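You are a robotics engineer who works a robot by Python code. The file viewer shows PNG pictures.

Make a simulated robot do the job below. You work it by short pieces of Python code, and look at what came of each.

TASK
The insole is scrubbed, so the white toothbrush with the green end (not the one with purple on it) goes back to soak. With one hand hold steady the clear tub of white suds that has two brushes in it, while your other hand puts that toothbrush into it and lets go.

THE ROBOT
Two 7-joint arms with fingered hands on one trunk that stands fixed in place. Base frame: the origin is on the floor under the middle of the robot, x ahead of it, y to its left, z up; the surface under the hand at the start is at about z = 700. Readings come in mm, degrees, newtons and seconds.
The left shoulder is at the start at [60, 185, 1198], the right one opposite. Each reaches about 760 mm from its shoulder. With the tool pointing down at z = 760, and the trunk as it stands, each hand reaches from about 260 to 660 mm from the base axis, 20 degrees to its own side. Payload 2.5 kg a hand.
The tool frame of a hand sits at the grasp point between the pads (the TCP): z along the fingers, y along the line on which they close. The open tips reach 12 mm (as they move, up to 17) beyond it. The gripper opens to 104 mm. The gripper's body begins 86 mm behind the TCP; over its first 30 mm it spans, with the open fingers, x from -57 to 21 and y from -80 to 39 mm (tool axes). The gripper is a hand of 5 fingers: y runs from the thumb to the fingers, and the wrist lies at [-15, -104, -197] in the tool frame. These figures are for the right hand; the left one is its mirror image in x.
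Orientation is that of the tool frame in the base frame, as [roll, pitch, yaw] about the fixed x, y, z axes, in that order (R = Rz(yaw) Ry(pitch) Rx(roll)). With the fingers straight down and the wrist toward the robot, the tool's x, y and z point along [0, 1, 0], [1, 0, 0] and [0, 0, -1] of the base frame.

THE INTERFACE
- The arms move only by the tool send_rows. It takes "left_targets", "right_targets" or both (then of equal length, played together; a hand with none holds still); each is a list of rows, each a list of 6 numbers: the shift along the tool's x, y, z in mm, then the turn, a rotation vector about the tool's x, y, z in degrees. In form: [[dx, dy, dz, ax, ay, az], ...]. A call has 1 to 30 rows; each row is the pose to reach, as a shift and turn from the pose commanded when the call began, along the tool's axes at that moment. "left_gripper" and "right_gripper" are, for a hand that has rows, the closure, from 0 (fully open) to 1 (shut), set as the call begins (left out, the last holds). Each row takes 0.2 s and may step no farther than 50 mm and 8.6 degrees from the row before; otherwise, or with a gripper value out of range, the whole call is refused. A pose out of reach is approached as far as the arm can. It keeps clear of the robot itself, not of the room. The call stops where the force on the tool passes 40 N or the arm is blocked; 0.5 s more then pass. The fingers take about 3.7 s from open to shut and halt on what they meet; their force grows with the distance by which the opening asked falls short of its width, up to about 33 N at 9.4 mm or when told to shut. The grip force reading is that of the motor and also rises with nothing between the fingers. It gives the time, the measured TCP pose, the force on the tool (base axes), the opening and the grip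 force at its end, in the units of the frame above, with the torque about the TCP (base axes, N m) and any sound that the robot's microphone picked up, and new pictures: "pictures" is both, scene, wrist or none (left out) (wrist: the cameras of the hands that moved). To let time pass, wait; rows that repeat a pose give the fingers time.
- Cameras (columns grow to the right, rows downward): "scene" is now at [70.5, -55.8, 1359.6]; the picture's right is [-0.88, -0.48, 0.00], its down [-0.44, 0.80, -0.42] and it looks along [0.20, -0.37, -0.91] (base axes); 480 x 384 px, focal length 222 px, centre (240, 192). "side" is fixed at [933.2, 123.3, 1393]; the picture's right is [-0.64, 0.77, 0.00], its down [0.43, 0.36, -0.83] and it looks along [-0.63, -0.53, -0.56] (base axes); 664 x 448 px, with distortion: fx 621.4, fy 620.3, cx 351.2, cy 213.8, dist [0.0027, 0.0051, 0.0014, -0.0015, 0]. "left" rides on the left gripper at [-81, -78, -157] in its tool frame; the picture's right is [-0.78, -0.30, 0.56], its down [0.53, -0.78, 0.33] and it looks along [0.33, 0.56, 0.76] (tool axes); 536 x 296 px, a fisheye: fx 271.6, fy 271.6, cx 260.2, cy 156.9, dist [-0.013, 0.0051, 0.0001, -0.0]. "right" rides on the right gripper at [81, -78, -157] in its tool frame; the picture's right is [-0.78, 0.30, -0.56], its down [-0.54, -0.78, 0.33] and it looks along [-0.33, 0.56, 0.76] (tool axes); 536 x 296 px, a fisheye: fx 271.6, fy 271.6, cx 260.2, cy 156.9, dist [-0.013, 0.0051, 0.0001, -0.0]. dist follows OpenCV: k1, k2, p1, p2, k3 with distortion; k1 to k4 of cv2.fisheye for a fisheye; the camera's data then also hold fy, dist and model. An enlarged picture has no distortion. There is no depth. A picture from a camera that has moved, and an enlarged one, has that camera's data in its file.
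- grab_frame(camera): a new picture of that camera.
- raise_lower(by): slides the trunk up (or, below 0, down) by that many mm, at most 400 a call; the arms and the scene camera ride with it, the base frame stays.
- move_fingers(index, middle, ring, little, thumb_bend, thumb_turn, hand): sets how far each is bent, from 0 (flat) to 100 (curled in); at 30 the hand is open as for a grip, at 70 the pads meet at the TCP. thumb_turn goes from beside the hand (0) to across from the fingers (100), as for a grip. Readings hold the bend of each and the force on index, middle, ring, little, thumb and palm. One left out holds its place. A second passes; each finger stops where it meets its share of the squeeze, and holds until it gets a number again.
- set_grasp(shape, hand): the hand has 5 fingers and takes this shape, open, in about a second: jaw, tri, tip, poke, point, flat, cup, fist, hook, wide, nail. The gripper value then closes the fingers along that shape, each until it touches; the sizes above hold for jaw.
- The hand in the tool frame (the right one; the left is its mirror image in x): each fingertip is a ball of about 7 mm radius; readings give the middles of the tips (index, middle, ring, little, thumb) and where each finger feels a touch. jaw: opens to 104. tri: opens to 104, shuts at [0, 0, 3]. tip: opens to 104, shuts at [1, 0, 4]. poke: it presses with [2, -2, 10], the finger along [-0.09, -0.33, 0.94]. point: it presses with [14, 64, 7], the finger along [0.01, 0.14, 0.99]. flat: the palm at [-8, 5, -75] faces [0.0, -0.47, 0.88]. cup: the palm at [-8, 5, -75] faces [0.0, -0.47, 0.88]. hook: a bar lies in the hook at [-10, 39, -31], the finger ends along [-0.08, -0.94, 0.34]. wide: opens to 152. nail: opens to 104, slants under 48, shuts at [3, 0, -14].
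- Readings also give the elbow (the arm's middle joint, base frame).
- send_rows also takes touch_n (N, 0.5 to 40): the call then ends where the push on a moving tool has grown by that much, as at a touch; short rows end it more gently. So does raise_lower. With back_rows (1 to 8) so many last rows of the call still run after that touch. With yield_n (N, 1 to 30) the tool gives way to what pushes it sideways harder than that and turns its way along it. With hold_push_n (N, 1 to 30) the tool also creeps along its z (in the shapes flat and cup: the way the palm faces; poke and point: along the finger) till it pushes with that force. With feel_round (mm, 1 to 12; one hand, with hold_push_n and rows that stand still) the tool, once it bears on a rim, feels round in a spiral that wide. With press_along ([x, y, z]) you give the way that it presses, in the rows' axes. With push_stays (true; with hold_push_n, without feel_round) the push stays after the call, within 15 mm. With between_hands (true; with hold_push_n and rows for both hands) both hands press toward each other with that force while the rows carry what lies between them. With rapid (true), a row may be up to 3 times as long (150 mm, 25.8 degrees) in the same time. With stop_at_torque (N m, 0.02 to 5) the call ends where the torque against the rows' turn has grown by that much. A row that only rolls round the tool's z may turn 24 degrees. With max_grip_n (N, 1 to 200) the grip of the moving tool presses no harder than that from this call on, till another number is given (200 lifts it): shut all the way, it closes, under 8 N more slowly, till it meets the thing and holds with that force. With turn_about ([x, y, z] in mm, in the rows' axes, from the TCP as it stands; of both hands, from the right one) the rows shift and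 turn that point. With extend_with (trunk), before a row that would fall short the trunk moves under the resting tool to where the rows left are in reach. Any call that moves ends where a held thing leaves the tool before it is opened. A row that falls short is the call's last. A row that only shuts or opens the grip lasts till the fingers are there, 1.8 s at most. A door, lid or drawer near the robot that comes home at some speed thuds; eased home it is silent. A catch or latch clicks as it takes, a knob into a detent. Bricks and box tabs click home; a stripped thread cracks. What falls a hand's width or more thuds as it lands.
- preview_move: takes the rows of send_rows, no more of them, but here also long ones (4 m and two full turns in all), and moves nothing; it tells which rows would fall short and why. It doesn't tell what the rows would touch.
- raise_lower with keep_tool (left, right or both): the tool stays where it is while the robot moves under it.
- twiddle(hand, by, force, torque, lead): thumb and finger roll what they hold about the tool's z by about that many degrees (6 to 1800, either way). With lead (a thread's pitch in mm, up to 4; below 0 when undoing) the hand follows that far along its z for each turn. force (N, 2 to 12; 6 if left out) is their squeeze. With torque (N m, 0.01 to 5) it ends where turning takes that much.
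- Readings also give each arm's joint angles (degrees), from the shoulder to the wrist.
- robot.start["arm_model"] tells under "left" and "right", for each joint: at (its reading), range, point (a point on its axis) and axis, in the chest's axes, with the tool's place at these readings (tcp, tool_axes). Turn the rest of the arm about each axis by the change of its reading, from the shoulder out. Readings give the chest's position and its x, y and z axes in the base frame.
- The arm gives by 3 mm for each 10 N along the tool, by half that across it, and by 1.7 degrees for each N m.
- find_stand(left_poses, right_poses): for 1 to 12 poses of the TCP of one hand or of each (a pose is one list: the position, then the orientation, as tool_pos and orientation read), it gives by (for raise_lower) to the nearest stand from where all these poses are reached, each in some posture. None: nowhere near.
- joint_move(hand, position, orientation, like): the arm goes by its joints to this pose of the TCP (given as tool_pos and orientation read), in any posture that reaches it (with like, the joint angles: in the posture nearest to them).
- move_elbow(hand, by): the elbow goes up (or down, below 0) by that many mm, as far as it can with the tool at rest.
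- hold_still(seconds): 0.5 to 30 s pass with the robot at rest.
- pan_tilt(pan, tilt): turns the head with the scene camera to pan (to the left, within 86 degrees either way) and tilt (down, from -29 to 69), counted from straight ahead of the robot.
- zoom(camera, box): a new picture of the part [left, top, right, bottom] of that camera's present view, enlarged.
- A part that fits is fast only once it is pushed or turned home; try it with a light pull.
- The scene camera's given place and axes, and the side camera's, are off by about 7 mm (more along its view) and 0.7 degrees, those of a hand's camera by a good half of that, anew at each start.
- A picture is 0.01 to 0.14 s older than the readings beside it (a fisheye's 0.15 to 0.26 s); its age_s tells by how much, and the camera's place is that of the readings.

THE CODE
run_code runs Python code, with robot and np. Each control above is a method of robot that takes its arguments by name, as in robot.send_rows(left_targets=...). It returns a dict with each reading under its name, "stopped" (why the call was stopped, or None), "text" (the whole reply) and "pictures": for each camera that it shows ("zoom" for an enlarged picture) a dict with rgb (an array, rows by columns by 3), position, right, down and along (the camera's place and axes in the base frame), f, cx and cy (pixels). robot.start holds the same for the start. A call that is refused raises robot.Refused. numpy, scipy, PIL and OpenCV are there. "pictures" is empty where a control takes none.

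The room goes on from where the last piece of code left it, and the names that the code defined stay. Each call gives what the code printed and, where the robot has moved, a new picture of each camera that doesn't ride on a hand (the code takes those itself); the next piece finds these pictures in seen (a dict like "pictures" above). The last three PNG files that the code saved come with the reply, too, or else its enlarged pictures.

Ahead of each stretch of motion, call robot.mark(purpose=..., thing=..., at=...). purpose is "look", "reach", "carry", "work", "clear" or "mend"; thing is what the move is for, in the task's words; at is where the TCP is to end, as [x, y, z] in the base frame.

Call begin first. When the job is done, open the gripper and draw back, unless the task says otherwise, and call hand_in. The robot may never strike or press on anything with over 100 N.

Request:
begin()

```text
The code runs in /workdir/runs/start0.
time_s: 0.0
left_tool_pos: [449.9, -4.3, 999.4]
left_orientation: [180.0, 0.0, 90.0]
left_wrist_force: [0.2, -0.6, 0.5]
left_torque: [0.04, 0.02, -0.01]
left_width: 103.7
left_grip_force: 0.1
left_shape: jaw
left_bend: [30.0, 30.0, 30.0, 30.0, 30.0, 97.0]
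left_finger forces: [0.1, 0.0, 0.0, 0.0, 0.1, 0.0]
left_fingertips: [[-5.5, 58.0, 3.8], [10.9, 58.9, 3.9], [28.2, 59.8, 0.1], [42.4, 57.1, -18.6], [0.2, -59.1, 2.0]]
left_joint angles: [44.3, 1.2, -41.2, 110.6, 6.3, -115.2, 43.6]
left_elbow: [257.5, 177.7, 1016.0]
right_tool_pos: [302.6, -391.8, 930.8]
right_orientation: [-179.9, 0.0, 89.9]
right_wrist_force: [0.3, 0.2, 0.3]
right_torque: [-0.01, 0.02, -0.01]
right_width: 103.7
right_grip_force: 0.1
right_shape: jaw
right_bend: [30.0, 30.0, 30.0, 30.0, 30.0, 97.0]
right_finger forces: [0.0, 0.0, 0.1, 0.0, 0.0, 0.0]
right_fingertips: [[5.9, 57.7, 3.7], [-11.2, 58.8, 4.3], [-28.0, 59.3, 0.1], [-43.3, 57.0, -19.1], [0.0, -58.9, 2.2]]
right_joint angles: [-60.0, 53.4, 57.0, 127.7, 67.4, -57.5, 6.4]
right_elbow: [-61.6, -411.3, 1113.6]
trunk travel left (down, up): [-593.0, 347.0]
chest position: [-1.1, 0.6, 1197.5]
chest axes: [[1.0, 0.0, 0.0], [0.0, 1.0, 0.0], [0.0, 0.0, 1.0]]
head pan, tilt: [-61.4, 65.4]
at 0 s; pictures: scene, side
```

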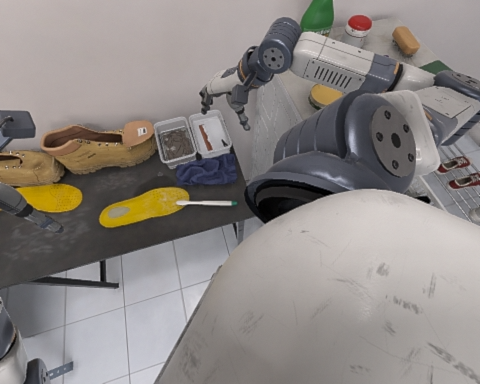

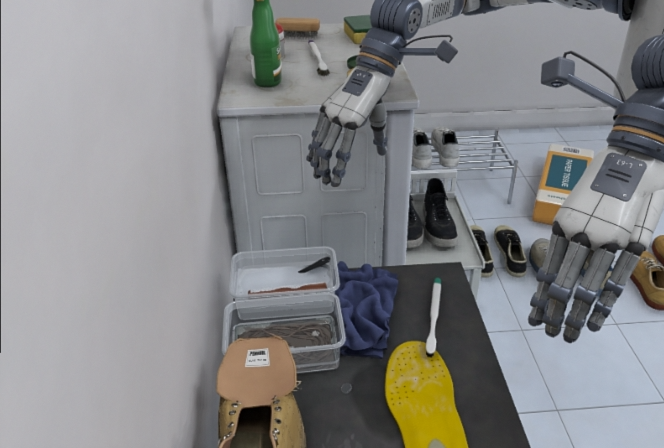

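```python
from PIL import Image
import cv2, json
print(robot.start.keys())
for k,v in robot.start['pictures'].items():
    print(k, {a:b for a,b in v.items() if a!='rgb'})
def save(p,name,scale=1):
    im=Image.fromarray(p['rgb'] if isinstance(p,dict) else p)
    if scale!=1: im=im.resize((int(im.width*scale),int(im.height*scale)),Image.LANCZOS)
    im.save(name)
z1=robot.zoom(camera='scene',box=[140,95,260,225])['pictures']['zoom']
z2=robot.zoom(camera='side',box=[210,230,470,400])['pictures']['zoom']
for z in (z1,z2): print(z['rgb'].shape,{a:b for a,b in z.items() if a!='rgb'})
save(z1,'z1.png');save(z2,'z2.png')
print(robot.start['arm_model'])
```

```text
dict_keys(['stopped', 'text', 'time_s', 'left_tool_pos', 'left_orientation', 'left_wrist_force', 'left_torque', 'left_width', 'left_grip_force', 'left_shape', 'left_bend', 'left_finger forces', 'left_fingertips', 'left_joint angles', 'left_elbow', 'right_tool_pos', 'right_orientation', 'right_wrist_force', 'right_torque', 'right_width', 'right_grip_force', 'right_shape', 'right_bend', 'right_finger forces', 'right_fingertips', 'right_joint angles', 'right_elbow', 'trunk travel left (down, up)', 'chest position', 'chest axes', 'head pan, tilt', 'pictures', 'arm_model'])
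scene {'position': array([  70.5,  -55.8, 1359.6]), 'right': array([-0.8778, -0.4791,  0.    ]), 'down': array([-0.4355,  0.798 , -0.4166]), 'along': array([ 0.1996, -0.3657, -0.9091]), 'f': 222.0, 'cx': 240.0, 'cy': 192.0, 'age_s': 0.039}
right {'position': array([ 224.9, -309.8, 1088.3]), 'right': array([ 0.2964, -0.7757,  0.5573]), 'down': array([-0.777 , -0.5351, -0.3315]), 'along': array([ 0.5554, -0.3347, -0.7613]), 'f': 271.6, 'cx': 260.2, 'cy': 156.9, 'fy': 271.6, 'dist': array([-0.013 ,  0.0051,  0.0001, -0.    ]), 'model': 'fisheye', 'age_s': 0.186}
left {'position': array([ 372.9,  -84. , 1156.4]), 'right': array([-0.2963, -0.7765, -0.5562]), 'down': array([-0.7769,  0.5346, -0.3325]), 'along': array([ 0.5555,  0.3336, -0.7616]), 'f': 271.6, 'cx': 260.2, 'cy': 156.9, 'fy': 271.6, 'dist': array([-0.013 ,  0.0051,  0.0001, -0.    ]), 'model': 'fisheye', 'age_s': 0.247}
side {'position': array([ 933.2,  123.3, 1393. ]), 'right': array([-0.6431,  0.7658,  0.    ]), 'down': array([ 0.4294,  0.3605, -0.8281]), 'along': array([-0.6341, -0.5325, -0.5606]), 'f': 621.4, 'cx': 351.2, 'cy': 213.8, 'fy': 620.3, 'dist': array([ 0.0027,  0.0051,  0.0014, -0.0015,  0.    ]), 'model': 'radial', 'age_s': 0.054}
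(384, 480, 3) {'position': array([  70.5,  -55.8, 1359.6]), 'right': array([-0.8778, -0.4791,  0.    ]), 'down': array([-0.4355,  0.798 , -0.4166]), 'along': array([ 0.1996, -0.3657, -0.9091]), 'f': 655.8, 'cx': 358.2, 'cy': 286.5, 'age_s': 0.039}
(447, 664, 3) {'position': array([ 933.2,  123.3, 1393. ]), 'right': array([-0.6431,  0.7658,  0.    ]), 'down': array([ 0.4294,  0.3605, -0.8281]), 'along': array([-0.6341, -0.5325, -0.5606]), 'f': 1587.5, 'cx': 360.2, 'cy': -35.2, 'age_s': 0.054}
{'left': {'at': [44.26, 1.2, -41.23, 110.62, 6.28, -115.16, 43.6], 'range': [[-66.0, 170.0], [-23.0, 147.0], [-147.0, 147.0], [2.0, 144.0], [-164.0, 164.0], [-115.0, 115.0], [-172.0, 172.0]], 'point': [[60.0, 126.2, 0.0], [60.0, 185.0, 0.0], [116.5, 186.7, -58.0], [259.4, 177.5, -183.0], [298.5, 121.3, -131.7], [345.8, 11.0, -1.9], [378.9, 11.0, -45.9]], 'axis': [[0.0, -1.0, 0.0], [0.7162, 0.0, 0.6979], [-0.6977, -0.021, 0.7161], [-0.461, -0.7519, -0.4712], [-0.2675, 0.6241, -0.7341], [-0.5508, -0.7242, -0.4149], [-0.6018, 0.0001, 0.7986]], 'slides': [False, False, False, False, False, False, False], 'tcp': [450.3, -4.1, -199.2], 'tool_axes': [[0.0001, 1.0, -0.0001], [1.0, -0.0001, 0.0], [0.0, -0.0001, -1.0]]}, 'right': {'at': [-60.01, 53.36, 56.98, 127.73, 67.44, -57.5, 6.44], 'range': [[-66.0, 170.0], [-23.0, 147.0], [-147.0, 147.0], [2.0, 144.0], [-164.0, 164.0], [-115.0, 115.0], [-172.0, 172.0]], 'point': [[60.0, -126.2, 0.0], [60.0, -185.0, 0.0], [18.1, -250.0, -24.2], [-62.5, -411.7, -83.3], [22.4, -422.6, -83.4], [197.9, -405.7, -70.1], [231.0, -405.7, -114.0]], 'axis': [[0.0, -1.0, 0.0], [-0.4999, 0.0, 0.8661], [-0.5169, -0.8024, -0.2983], [-0.0404, -0.3252, 0.9448], [0.9926, 0.0952, 0.0753], [0.0902, -0.9936, 0.068], [0.6019, 0.0, -0.7986]], 'slides': [False, False, False, False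, False, False, False], 'tcp': [302.4, -390.8, -267.3], 'tool_axes': [[-0.0006, 1.0, -0.0004], [1.0, 0.0006, 0.0], [0.0, -0.0004, -1.0]]}}
at 0 s; pictures: z1.png, z2.png
```

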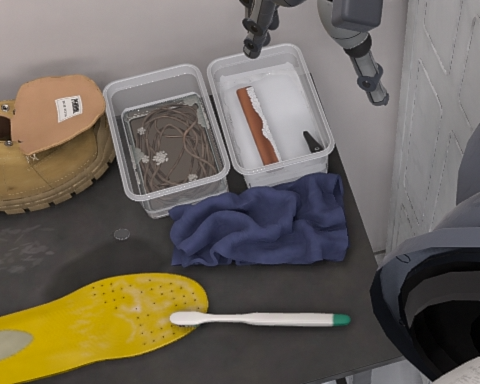

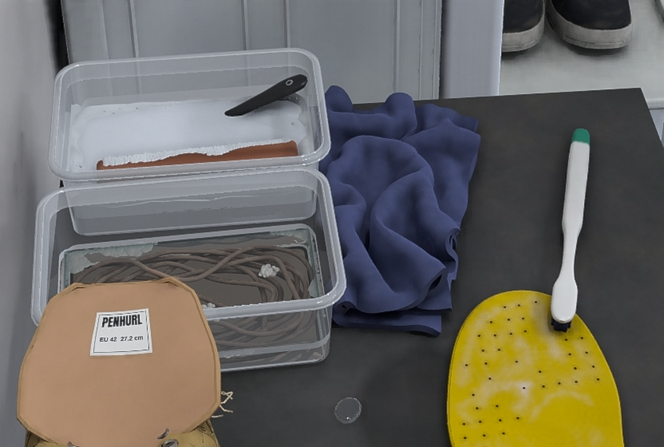

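```python
pl=robot.grab_frame(camera='left')['pictures']['left']
pr=robot.grab_frame(camera='right')['pictures']['right']
ps=robot.grab_frame(camera='scene')['pictures']['scene']
pd=robot.grab_frame(camera='side')['pictures']['side']
save(pl,'l.png',2);save(pr,'r.png',2);save(ps,'s.png',2)
```

```text
at 0 s; pictures: l.png, r.png, s.png
```

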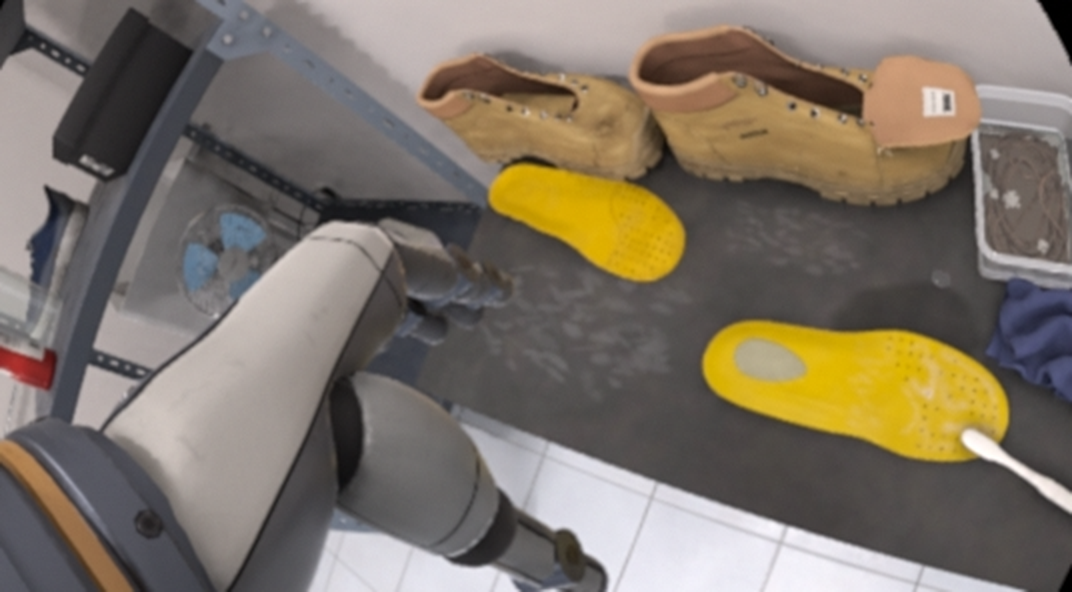

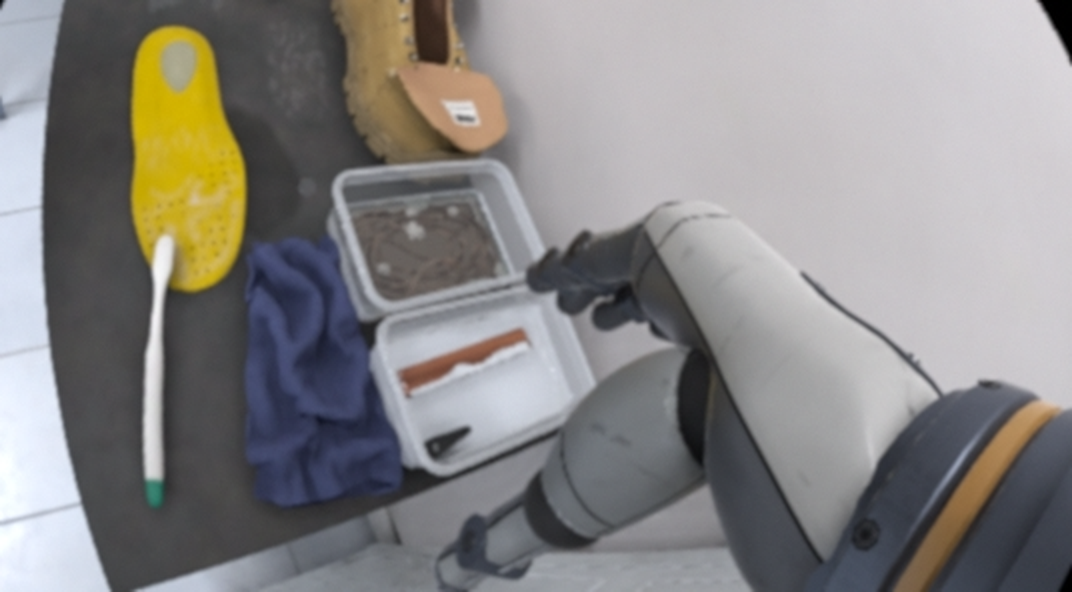

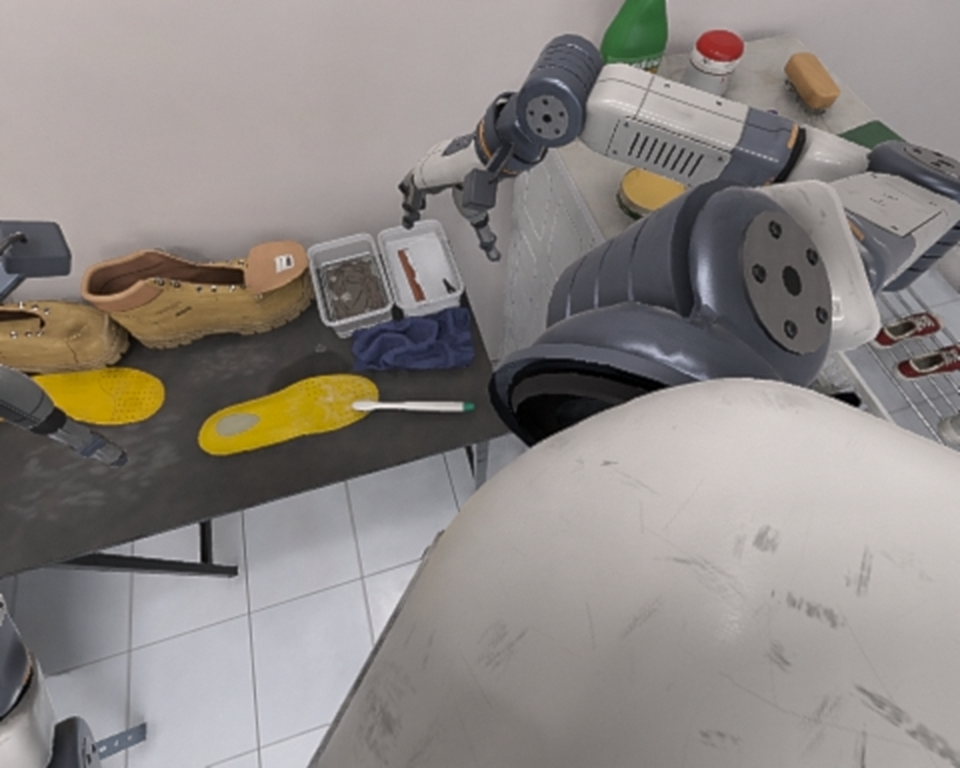

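```python
from scipy.spatial.transform import Rotation as Rot
np.set_printoptions(precision=2,suppress=True,linewidth=150)
def ray(p,u,v):
    fx=p['f'];fy=p.get('fy',fx)
    K=np.array([[fx,0,p['cx']],[0,fy,p['cy']],[0,0,1.]])
    pt=np.array([[[u,v]]],float)
    m=p.get('model')
    if m=='fisheye': n=cv2.fisheye.undistortPoints(pt,K,np.array(p['dist'],float))[0,0]
    elif m=='radial': n=cv2.undistortPoints(pt,K,np.array(p['dist'],float))[0,0]
    else: n=np.array([(u-p['cx'])/fx,(v-p['cy'])/fy])
    d=n[0]*np.array(p['right'])+n[1]*np.array(p['down'])+np.array(p['along'])
    return np.array(p['position'],float),d/np.linalg.norm(d)
def proj(p,X):
    X=np.atleast_2d(np.array(X,float))-np.array(p['position'])
    c=np.stack([X@np.array(p['right']),X@np.array(p['down']),X@np.array(p['along'])],1)
    fx=p['f'];fy=p.get('fy',fx)
    K=np.array([[fx,0,p['cx']],[0,fy,p['cy']],[0,0,1.]])
    m=p.get('model')
    if m=='fisheye': return cv2.fisheye.projectPoints(c.reshape(-1,1,3),np.zeros(3),np.zeros(3),K,np.array(p['dist'],float))[0].reshape(-1,2)
    if m=='radial': return cv2.projectPoints(c,np.zeros(3),np.zeros(3),K,np.array(p['dist'],float))[0].reshape(-1,2)
    return np.stack([c[:,0]/c[:,2]*fx+p['cx'],c[:,1]/c[:,2]*fy+p['cy']],1)
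def onz(p,u,v,z):
    o,d=ray(p,u,v); return o+d*(z-o[2])/d[2]
def tri(*obs):
    A=np.zeros((3,3));b=np.zeros(3);rs=[]
    for p,u,v in obs:
        o,d=ray(p,u,v);M=np.eye(3)-np.outer(d,d);A+=M;b+=M@o;rs.append((o,M))
    X=np.linalg.solve(A,b)
    return X,[round(float(np.linalg.norm(M@(X-o))),1) for o,M in rs]
from PIL import ImageDraw
def grid(p,name,scale=2,step=50,pts=None):
    im=Image.fromarray(p['rgb']); im=im.resize((int(im.width*scale),int(im.height*scale)),Image.LANCZOS)
    d=ImageDraw.Draw(im)
    H,W=p['rgb'].shape[:2]
    for u in range(0,W,step):
        d.line([((u+.5)*scale,0),((u+.5)*scale,8)],fill=(255,0,0)); d.text(((u+.5)*scale+2,8),str(u),fill=(255,0,0))
    for v in range(0,H,step):
        d.line([(0,(v+.5)*scale),(8,(v+.5)*scale)],fill=(255,0,0)); d.text((10,(v+.5)*scale-5),str(v),fill=(255,0,0))
    if pts is not None:
        for q in proj(p,pts):
            x,y=(q+.5)*scale; d.ellipse([x-1.5,y-1.5,x+1.5,y+1.5],fill=(255,0,0))
    im.save(name)
bs=robot.zoom(camera='scene',box=[168,172,248,236])['pictures']['zoom']
bd=robot.zoom(camera='side',box=[360,268,508,368])['pictures']['zoom']
br=robot.zoom(camera='right',box=[20,105,140,265])['pictures']['zoom']
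grid(bs,'a.png');grid(bd,'b.png');grid(br,'c.png')
```

```text
at 0 s; pictures: a.png, b.png, c.png
```

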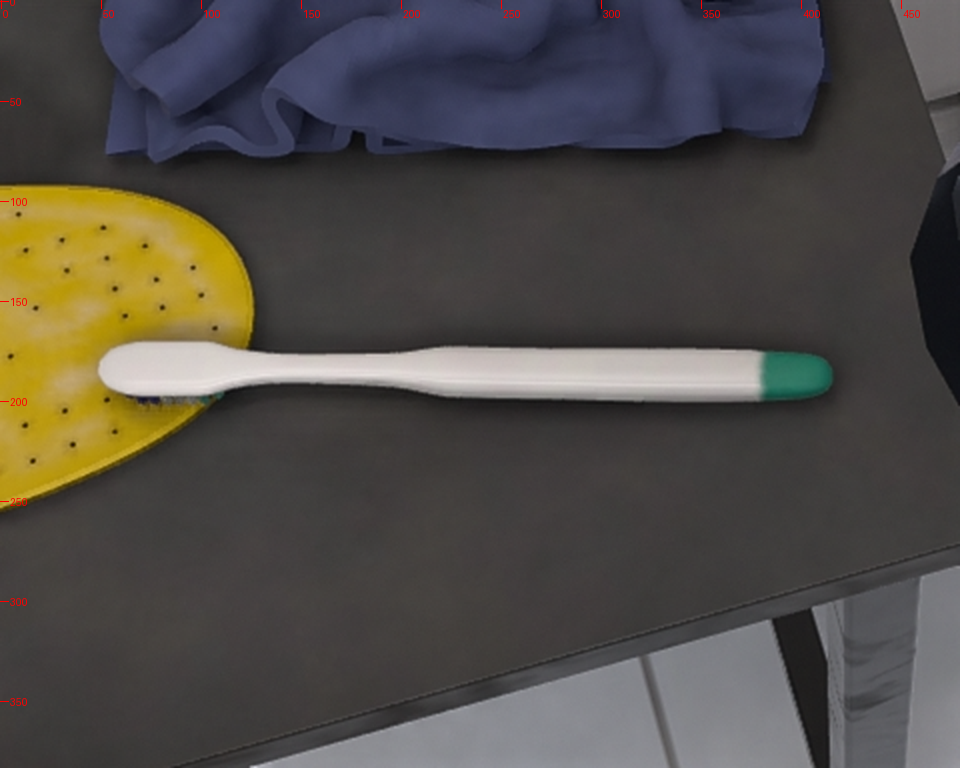

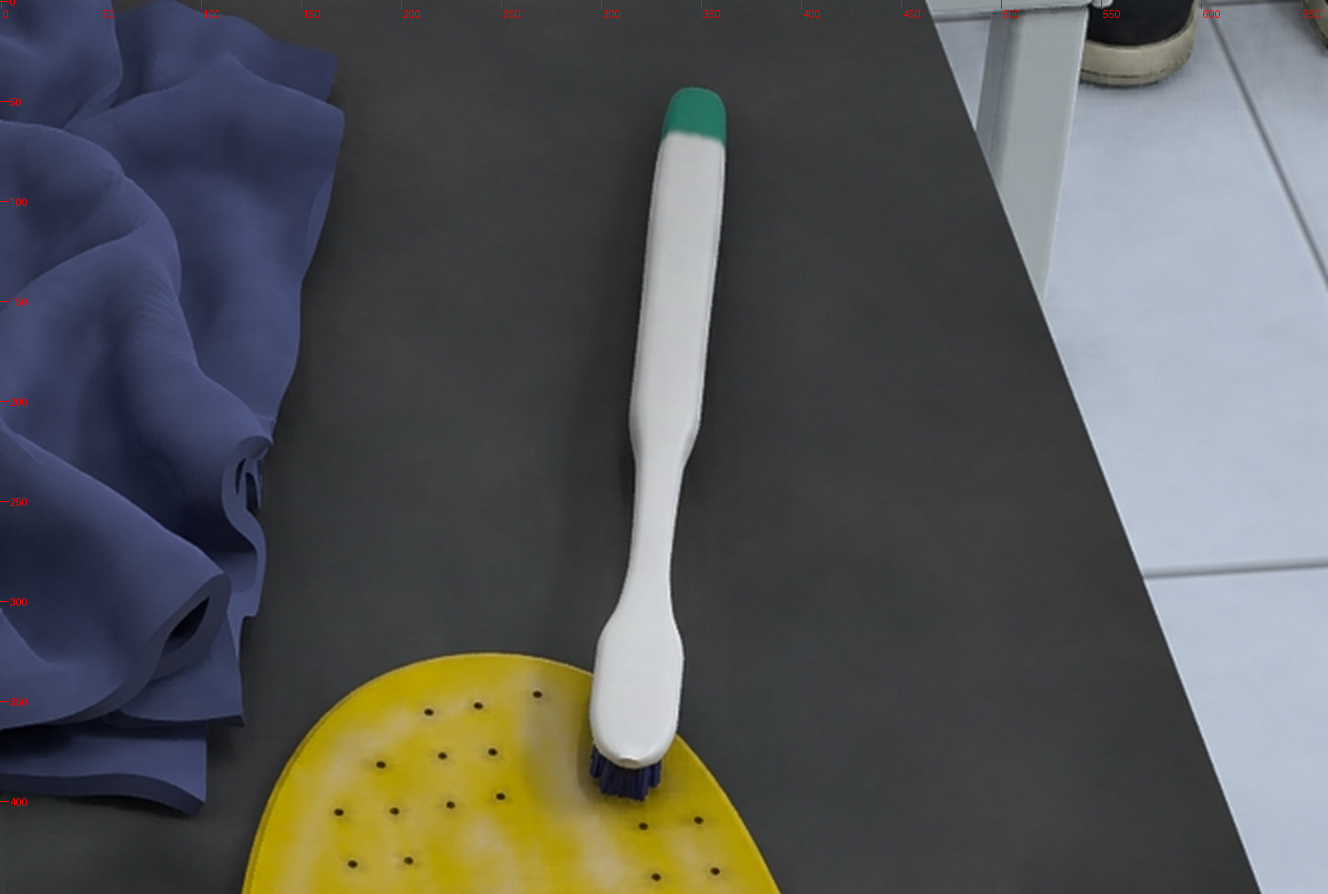

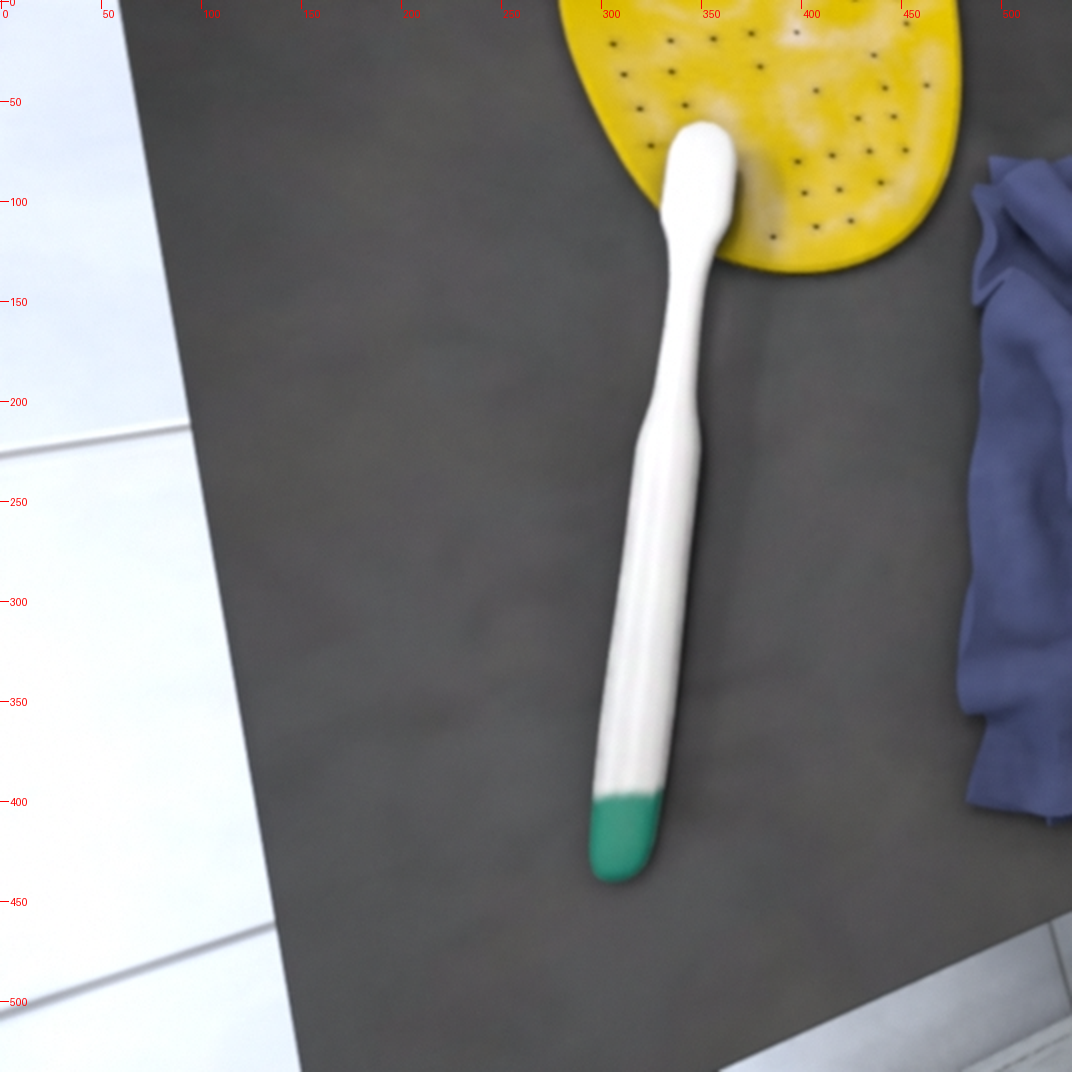

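```python
def o2(p,u,v,s=2): return (p,(u+.5)/s-.5,(v+.5)/s-.5)
S=[(215,328),(201,295),(192,267),(162,307),(156,279),(145,245),(125,315),(115,288),(106,258),(103,227)]
D=[(537,694),(478,705),(429,712),(492,751),(442,755),(381,764),(500,796),(450,804),(394,811),(339,812)]
R_=[(773,237),(816,227),(851,220),(804,192),(839,189),(881,182),(797,161),(832,155),(869,151),(905,150)]
for s,d,r in zip(S,D,R_):
    print(tri(o2(bs,*s),o2(bd,*d),o2(br,*r)), tri(o2(bs,*s),o2(bd,*d))[0], tri(o2(br,*r),o2(bd,*d))[0], tri(o2(br,*r),o2(bs,*s))[0])
print('head tip',tri(o2(bs,99,368),o2(bd,629,762),o2(br,705,122)))
print('green border',tri(o2(bs,762,372),o2(bd,694,134),o2(br,630,795)))
print('green end',tri(o2(bs,833,375),o2(bd,697,89),o2(br,615,881)))
print('shoulder',tri(o2(bs,440,369),o2(bd,665,420),o2(br,668,445)))
ts=robot.zoom(camera='scene',box=[168,102,248,166])['pictures']['zoom']
td=robot.zoom(camera='side',box=[215,235,363,335])['pictures']['zoom']
tr=robot.zoom(camera='right',box=[160,115,320,255])['pictures']['zoom']
grid(ts,'a.png');grid(td,'b.png');grid(tr,'c.png')
```

```text
(array([ 358.69, -219.6 ,  702.92]), [6.1, 4.7, 2.6]) [ 356.98 -219.85  701.46] [ 360.56 -221.78  706.9 ] [ 363.34 -217.35  689.47]
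(array([ 367.3 , -225.73,  703.09]), [6.0, 4.6, 2.5]) [ 365.68 -225.94  701.69] [ 369.04 -227.87  706.93] [ 372.19 -223.67  689.58]
(array([ 374.07, -231.17,  703.32]), [5.9, 4.4, 2.5]) [ 372.43 -231.42  701.83] [ 375.8  -233.18  707.1 ] [ 379.01 -229.34  690.16]
(array([ 374.42, -217.68,  703.41]), [6.1, 4.7, 2.4]) [ 372.81 -217.99  701.87] [ 376.18 -219.84  707.23] [ 379.12 -215.37  690.73]
(array([ 380.5 , -223.63,  703.4 ]), [6.0, 4.6, 2.4]) [ 378.95 -223.92  701.89] [ 382.18 -225.72  707.12] [ 385.32 -221.5   690.8 ]
(array([ 388.81, -230.36,  703.54]), [5.8, 4.4, 2.4]) [ 387.28 -230.61  702.06] [ 390.41 -232.35  707.15] [ 393.85 -228.52  690.98]
(array([ 381.63, -210.96,  703.37]), [5.9, 4.7, 2.3]) [ 380.14 -211.25  701.91] [ 383.25 -213.16  707.  ] [ 386.26 -208.5   691.24]
(array([ 388.52, -216.23,  703.47]), [6.0, 4.7, 2.3]) [ 387.06 -216.44  702.07] [ 390.08 -218.43  707.08] [ 393.52 -213.91  690.92]
(array([ 395.68, -222.41,  703.41]), [5.9, 4.7, 2.1]) [ 394.35 -222.55  702.16] [ 397.09 -224.63  706.88] [ 400.97 -220.26  690.6 ]
(array([ 401.75, -229.34,  703.55]), [5.8, 4.5, 2.1]) [ 400.41 -229.56  702.18] [ 403.17 -231.39  706.95] [ 406.92 -227.45  691.34]
head tip (array([ 372.66, -192.4 ,  716.73]), [6.0, 4.8, 2.3])
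green border (array([ 224.18, -277.9 ,  705.26]), [6.6, 4.8, 4.0])
green end (array([ 208.05, -286.97,  701.21]), [6.1, 5.0, 3.7])
shoulder (array([ 296.65, -236.2 ,  710.48]), [5.8, 4.5, 2.6])
at 0 s; pictures: a.png, b.png, c.png
```

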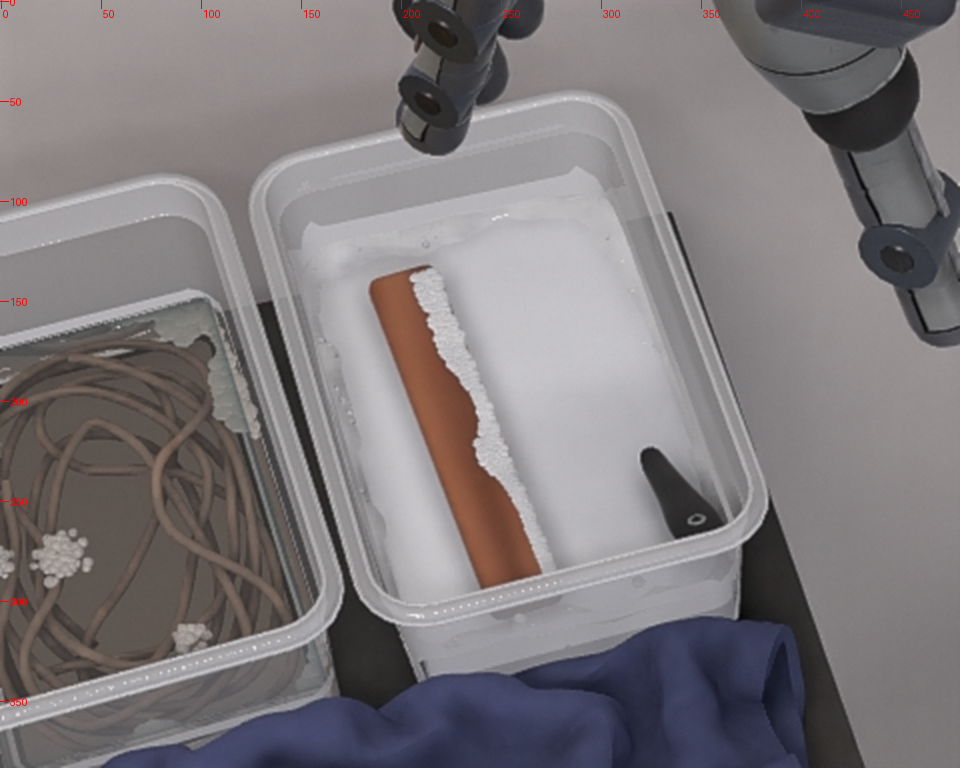

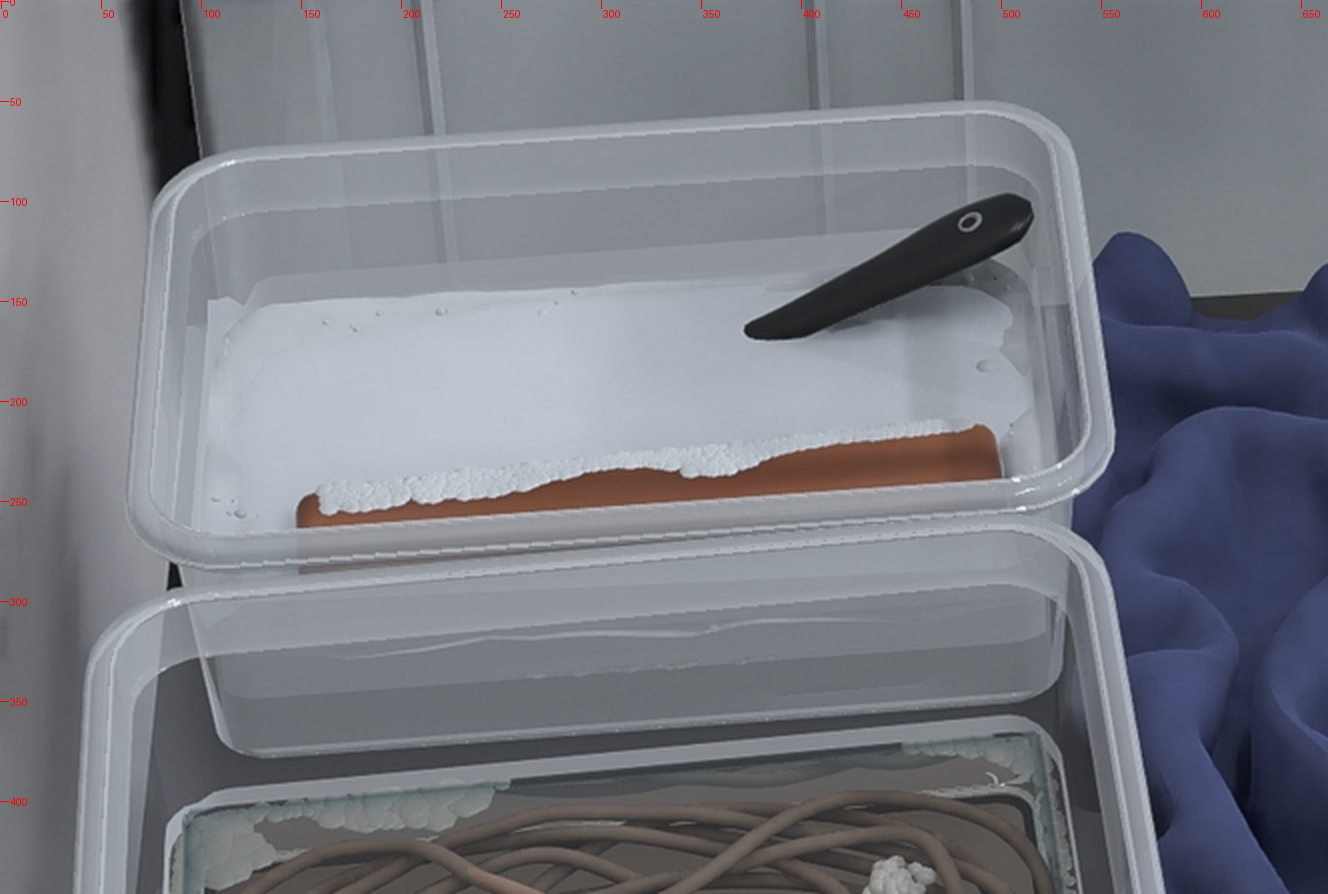

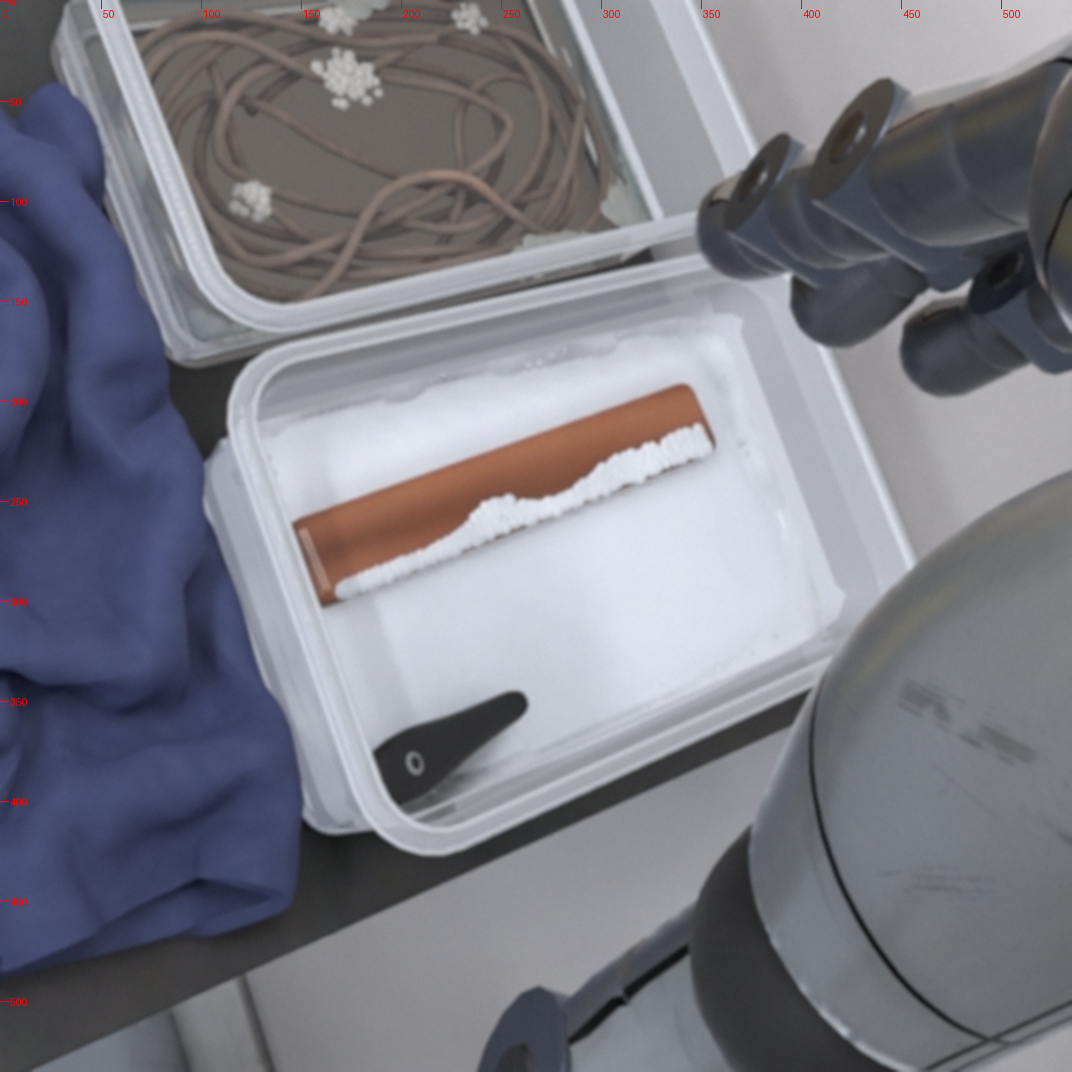

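```python
st=robot.start
def Rm(o): return Rot.from_euler('xyz',o,degrees=True).as_matrix()
def tips(s,h): return np.array(s[h+'_tool_pos'])+np.array(s[h+'_fingertips'])@Rm(s[h+'_orientation']).T
TR=tips(st,'right');TL=tips(st,'left')
print(TR,TL)
f1=robot.zoom(camera='side',box=[290,115,401,190])['pictures']['zoom']
f2=robot.zoom(camera='side',box=[505,265,653,365])['pictures']['zoom']
f3=robot.zoom(camera='scene',box=[185,80,265,144])['pictures']['zoom']
grid(f1,'a.png',pts=TR);grid(f2,'b.png',pts=TL);grid(f3,'c.png',pts=TR)
print(proj(f1,TR)*2+.5,proj(f2,TL)*2+.5,proj(f3,TR)*2+.5)
```

```text
[[ 360.3  -386.    927.  ]
 [ 361.37 -403.1   926.4 ]
 [ 361.85 -419.9   930.6 ]
 [ 359.56 -435.2   949.8 ]
 [ 243.7  -391.7   928.7 ]] [[ 507.9   -9.8  995.6]
 [ 508.8    6.6  995.5]
 [ 509.7   23.9  999.3]
 [ 507.    38.1 1018. ]
 [ 390.8   -4.1  997.4]]
[[ 553.01  817.21]
 [ 442.16  778.17]
 [ 337.3   705.26]
 [ 253.64  522.72]
 [1103.88  438.42]] [[318.74 513.56]
 [466.75 593.56]
 [636.6  652.14]
 [831.81 565.06]
 [828.64 -28.74]] [[212.38 368.56]
 [251.2  316.59]
 [287.87 250.45]
 [323.54 136.82]
 [703.66 549.02]]
at 0 s; pictures: a.png, b.png, c.png
```

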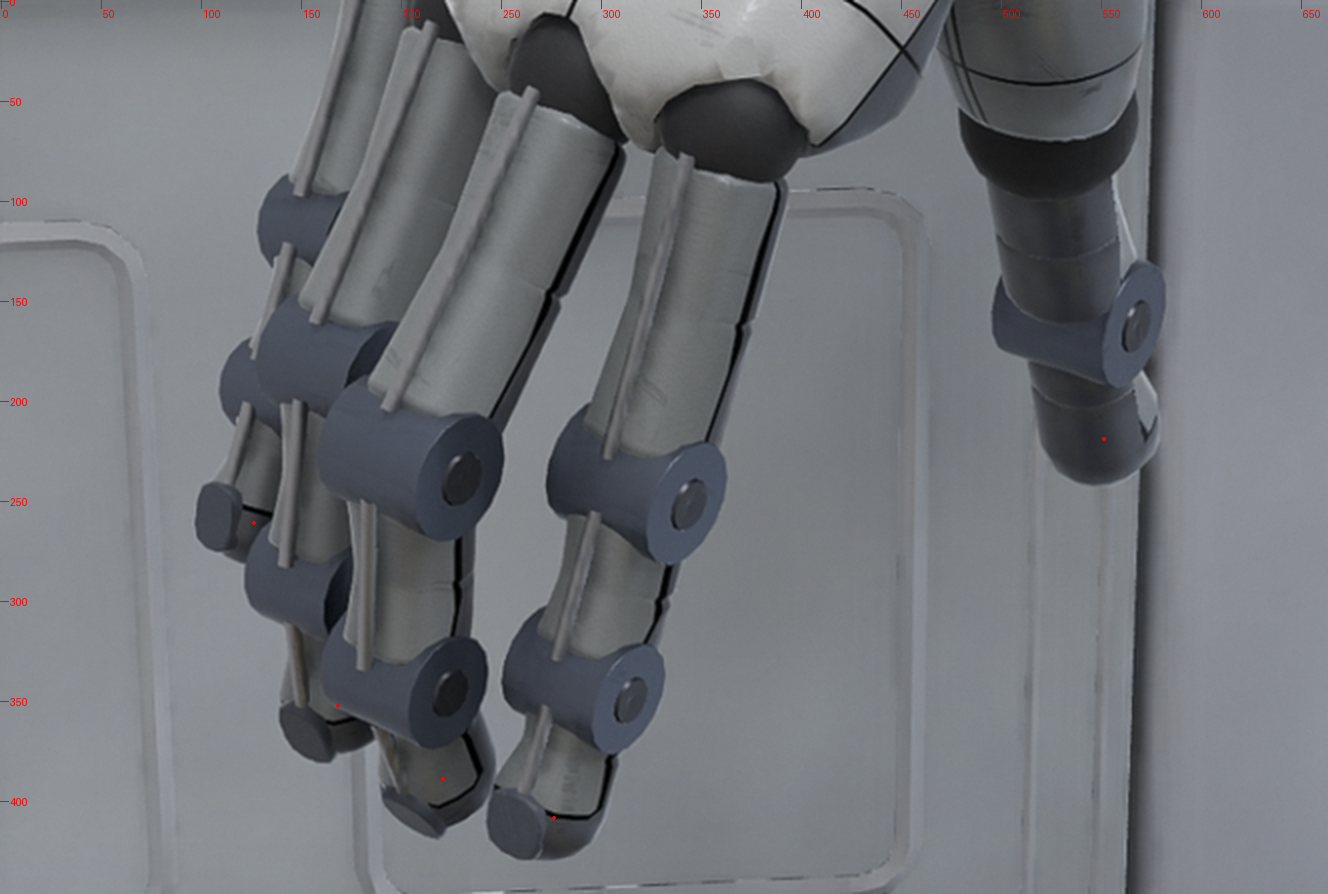

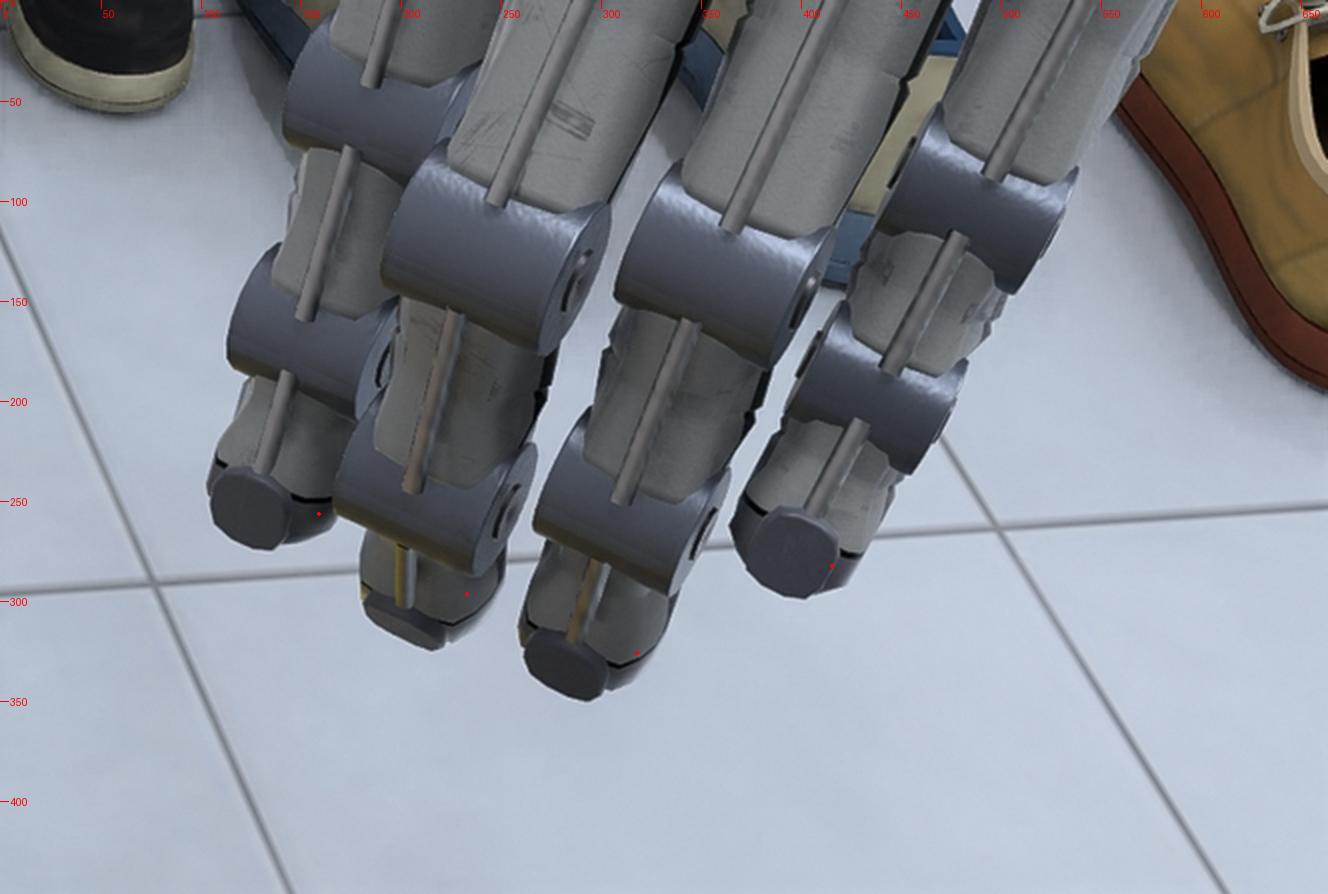

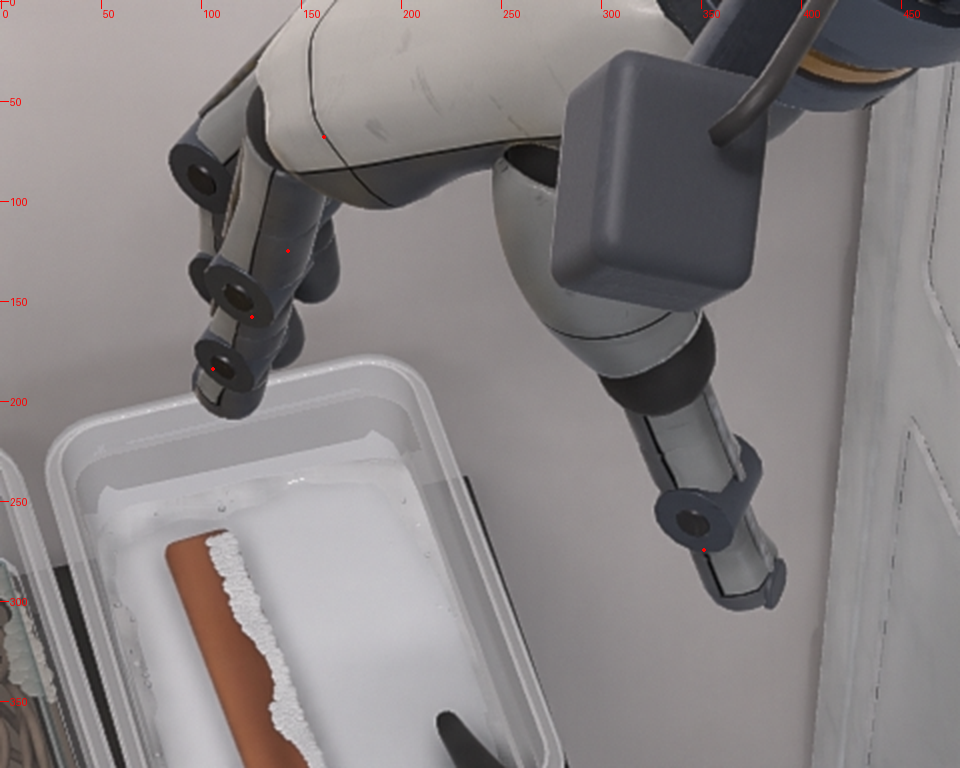

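```python
bl=robot.zoom(camera='left',box=[420,150,536,262])['pictures']['zoom']
fr=robot.zoom(camera='right',box=[200,100,340,296])['pictures']['zoom']
grid(bl,'a.png');grid(fr,'b.png',pts=TR);grid(pd,'c.png')
print(proj(fr,TR)*2+.5)
```

```text
[[534.53 227.24]
 [609.66 278.55]
 [697.02 320.11]
 [839.07 343.06]
 [312.5  980.51]]
at 0 s; pictures: a.png, b.png, c.png
```

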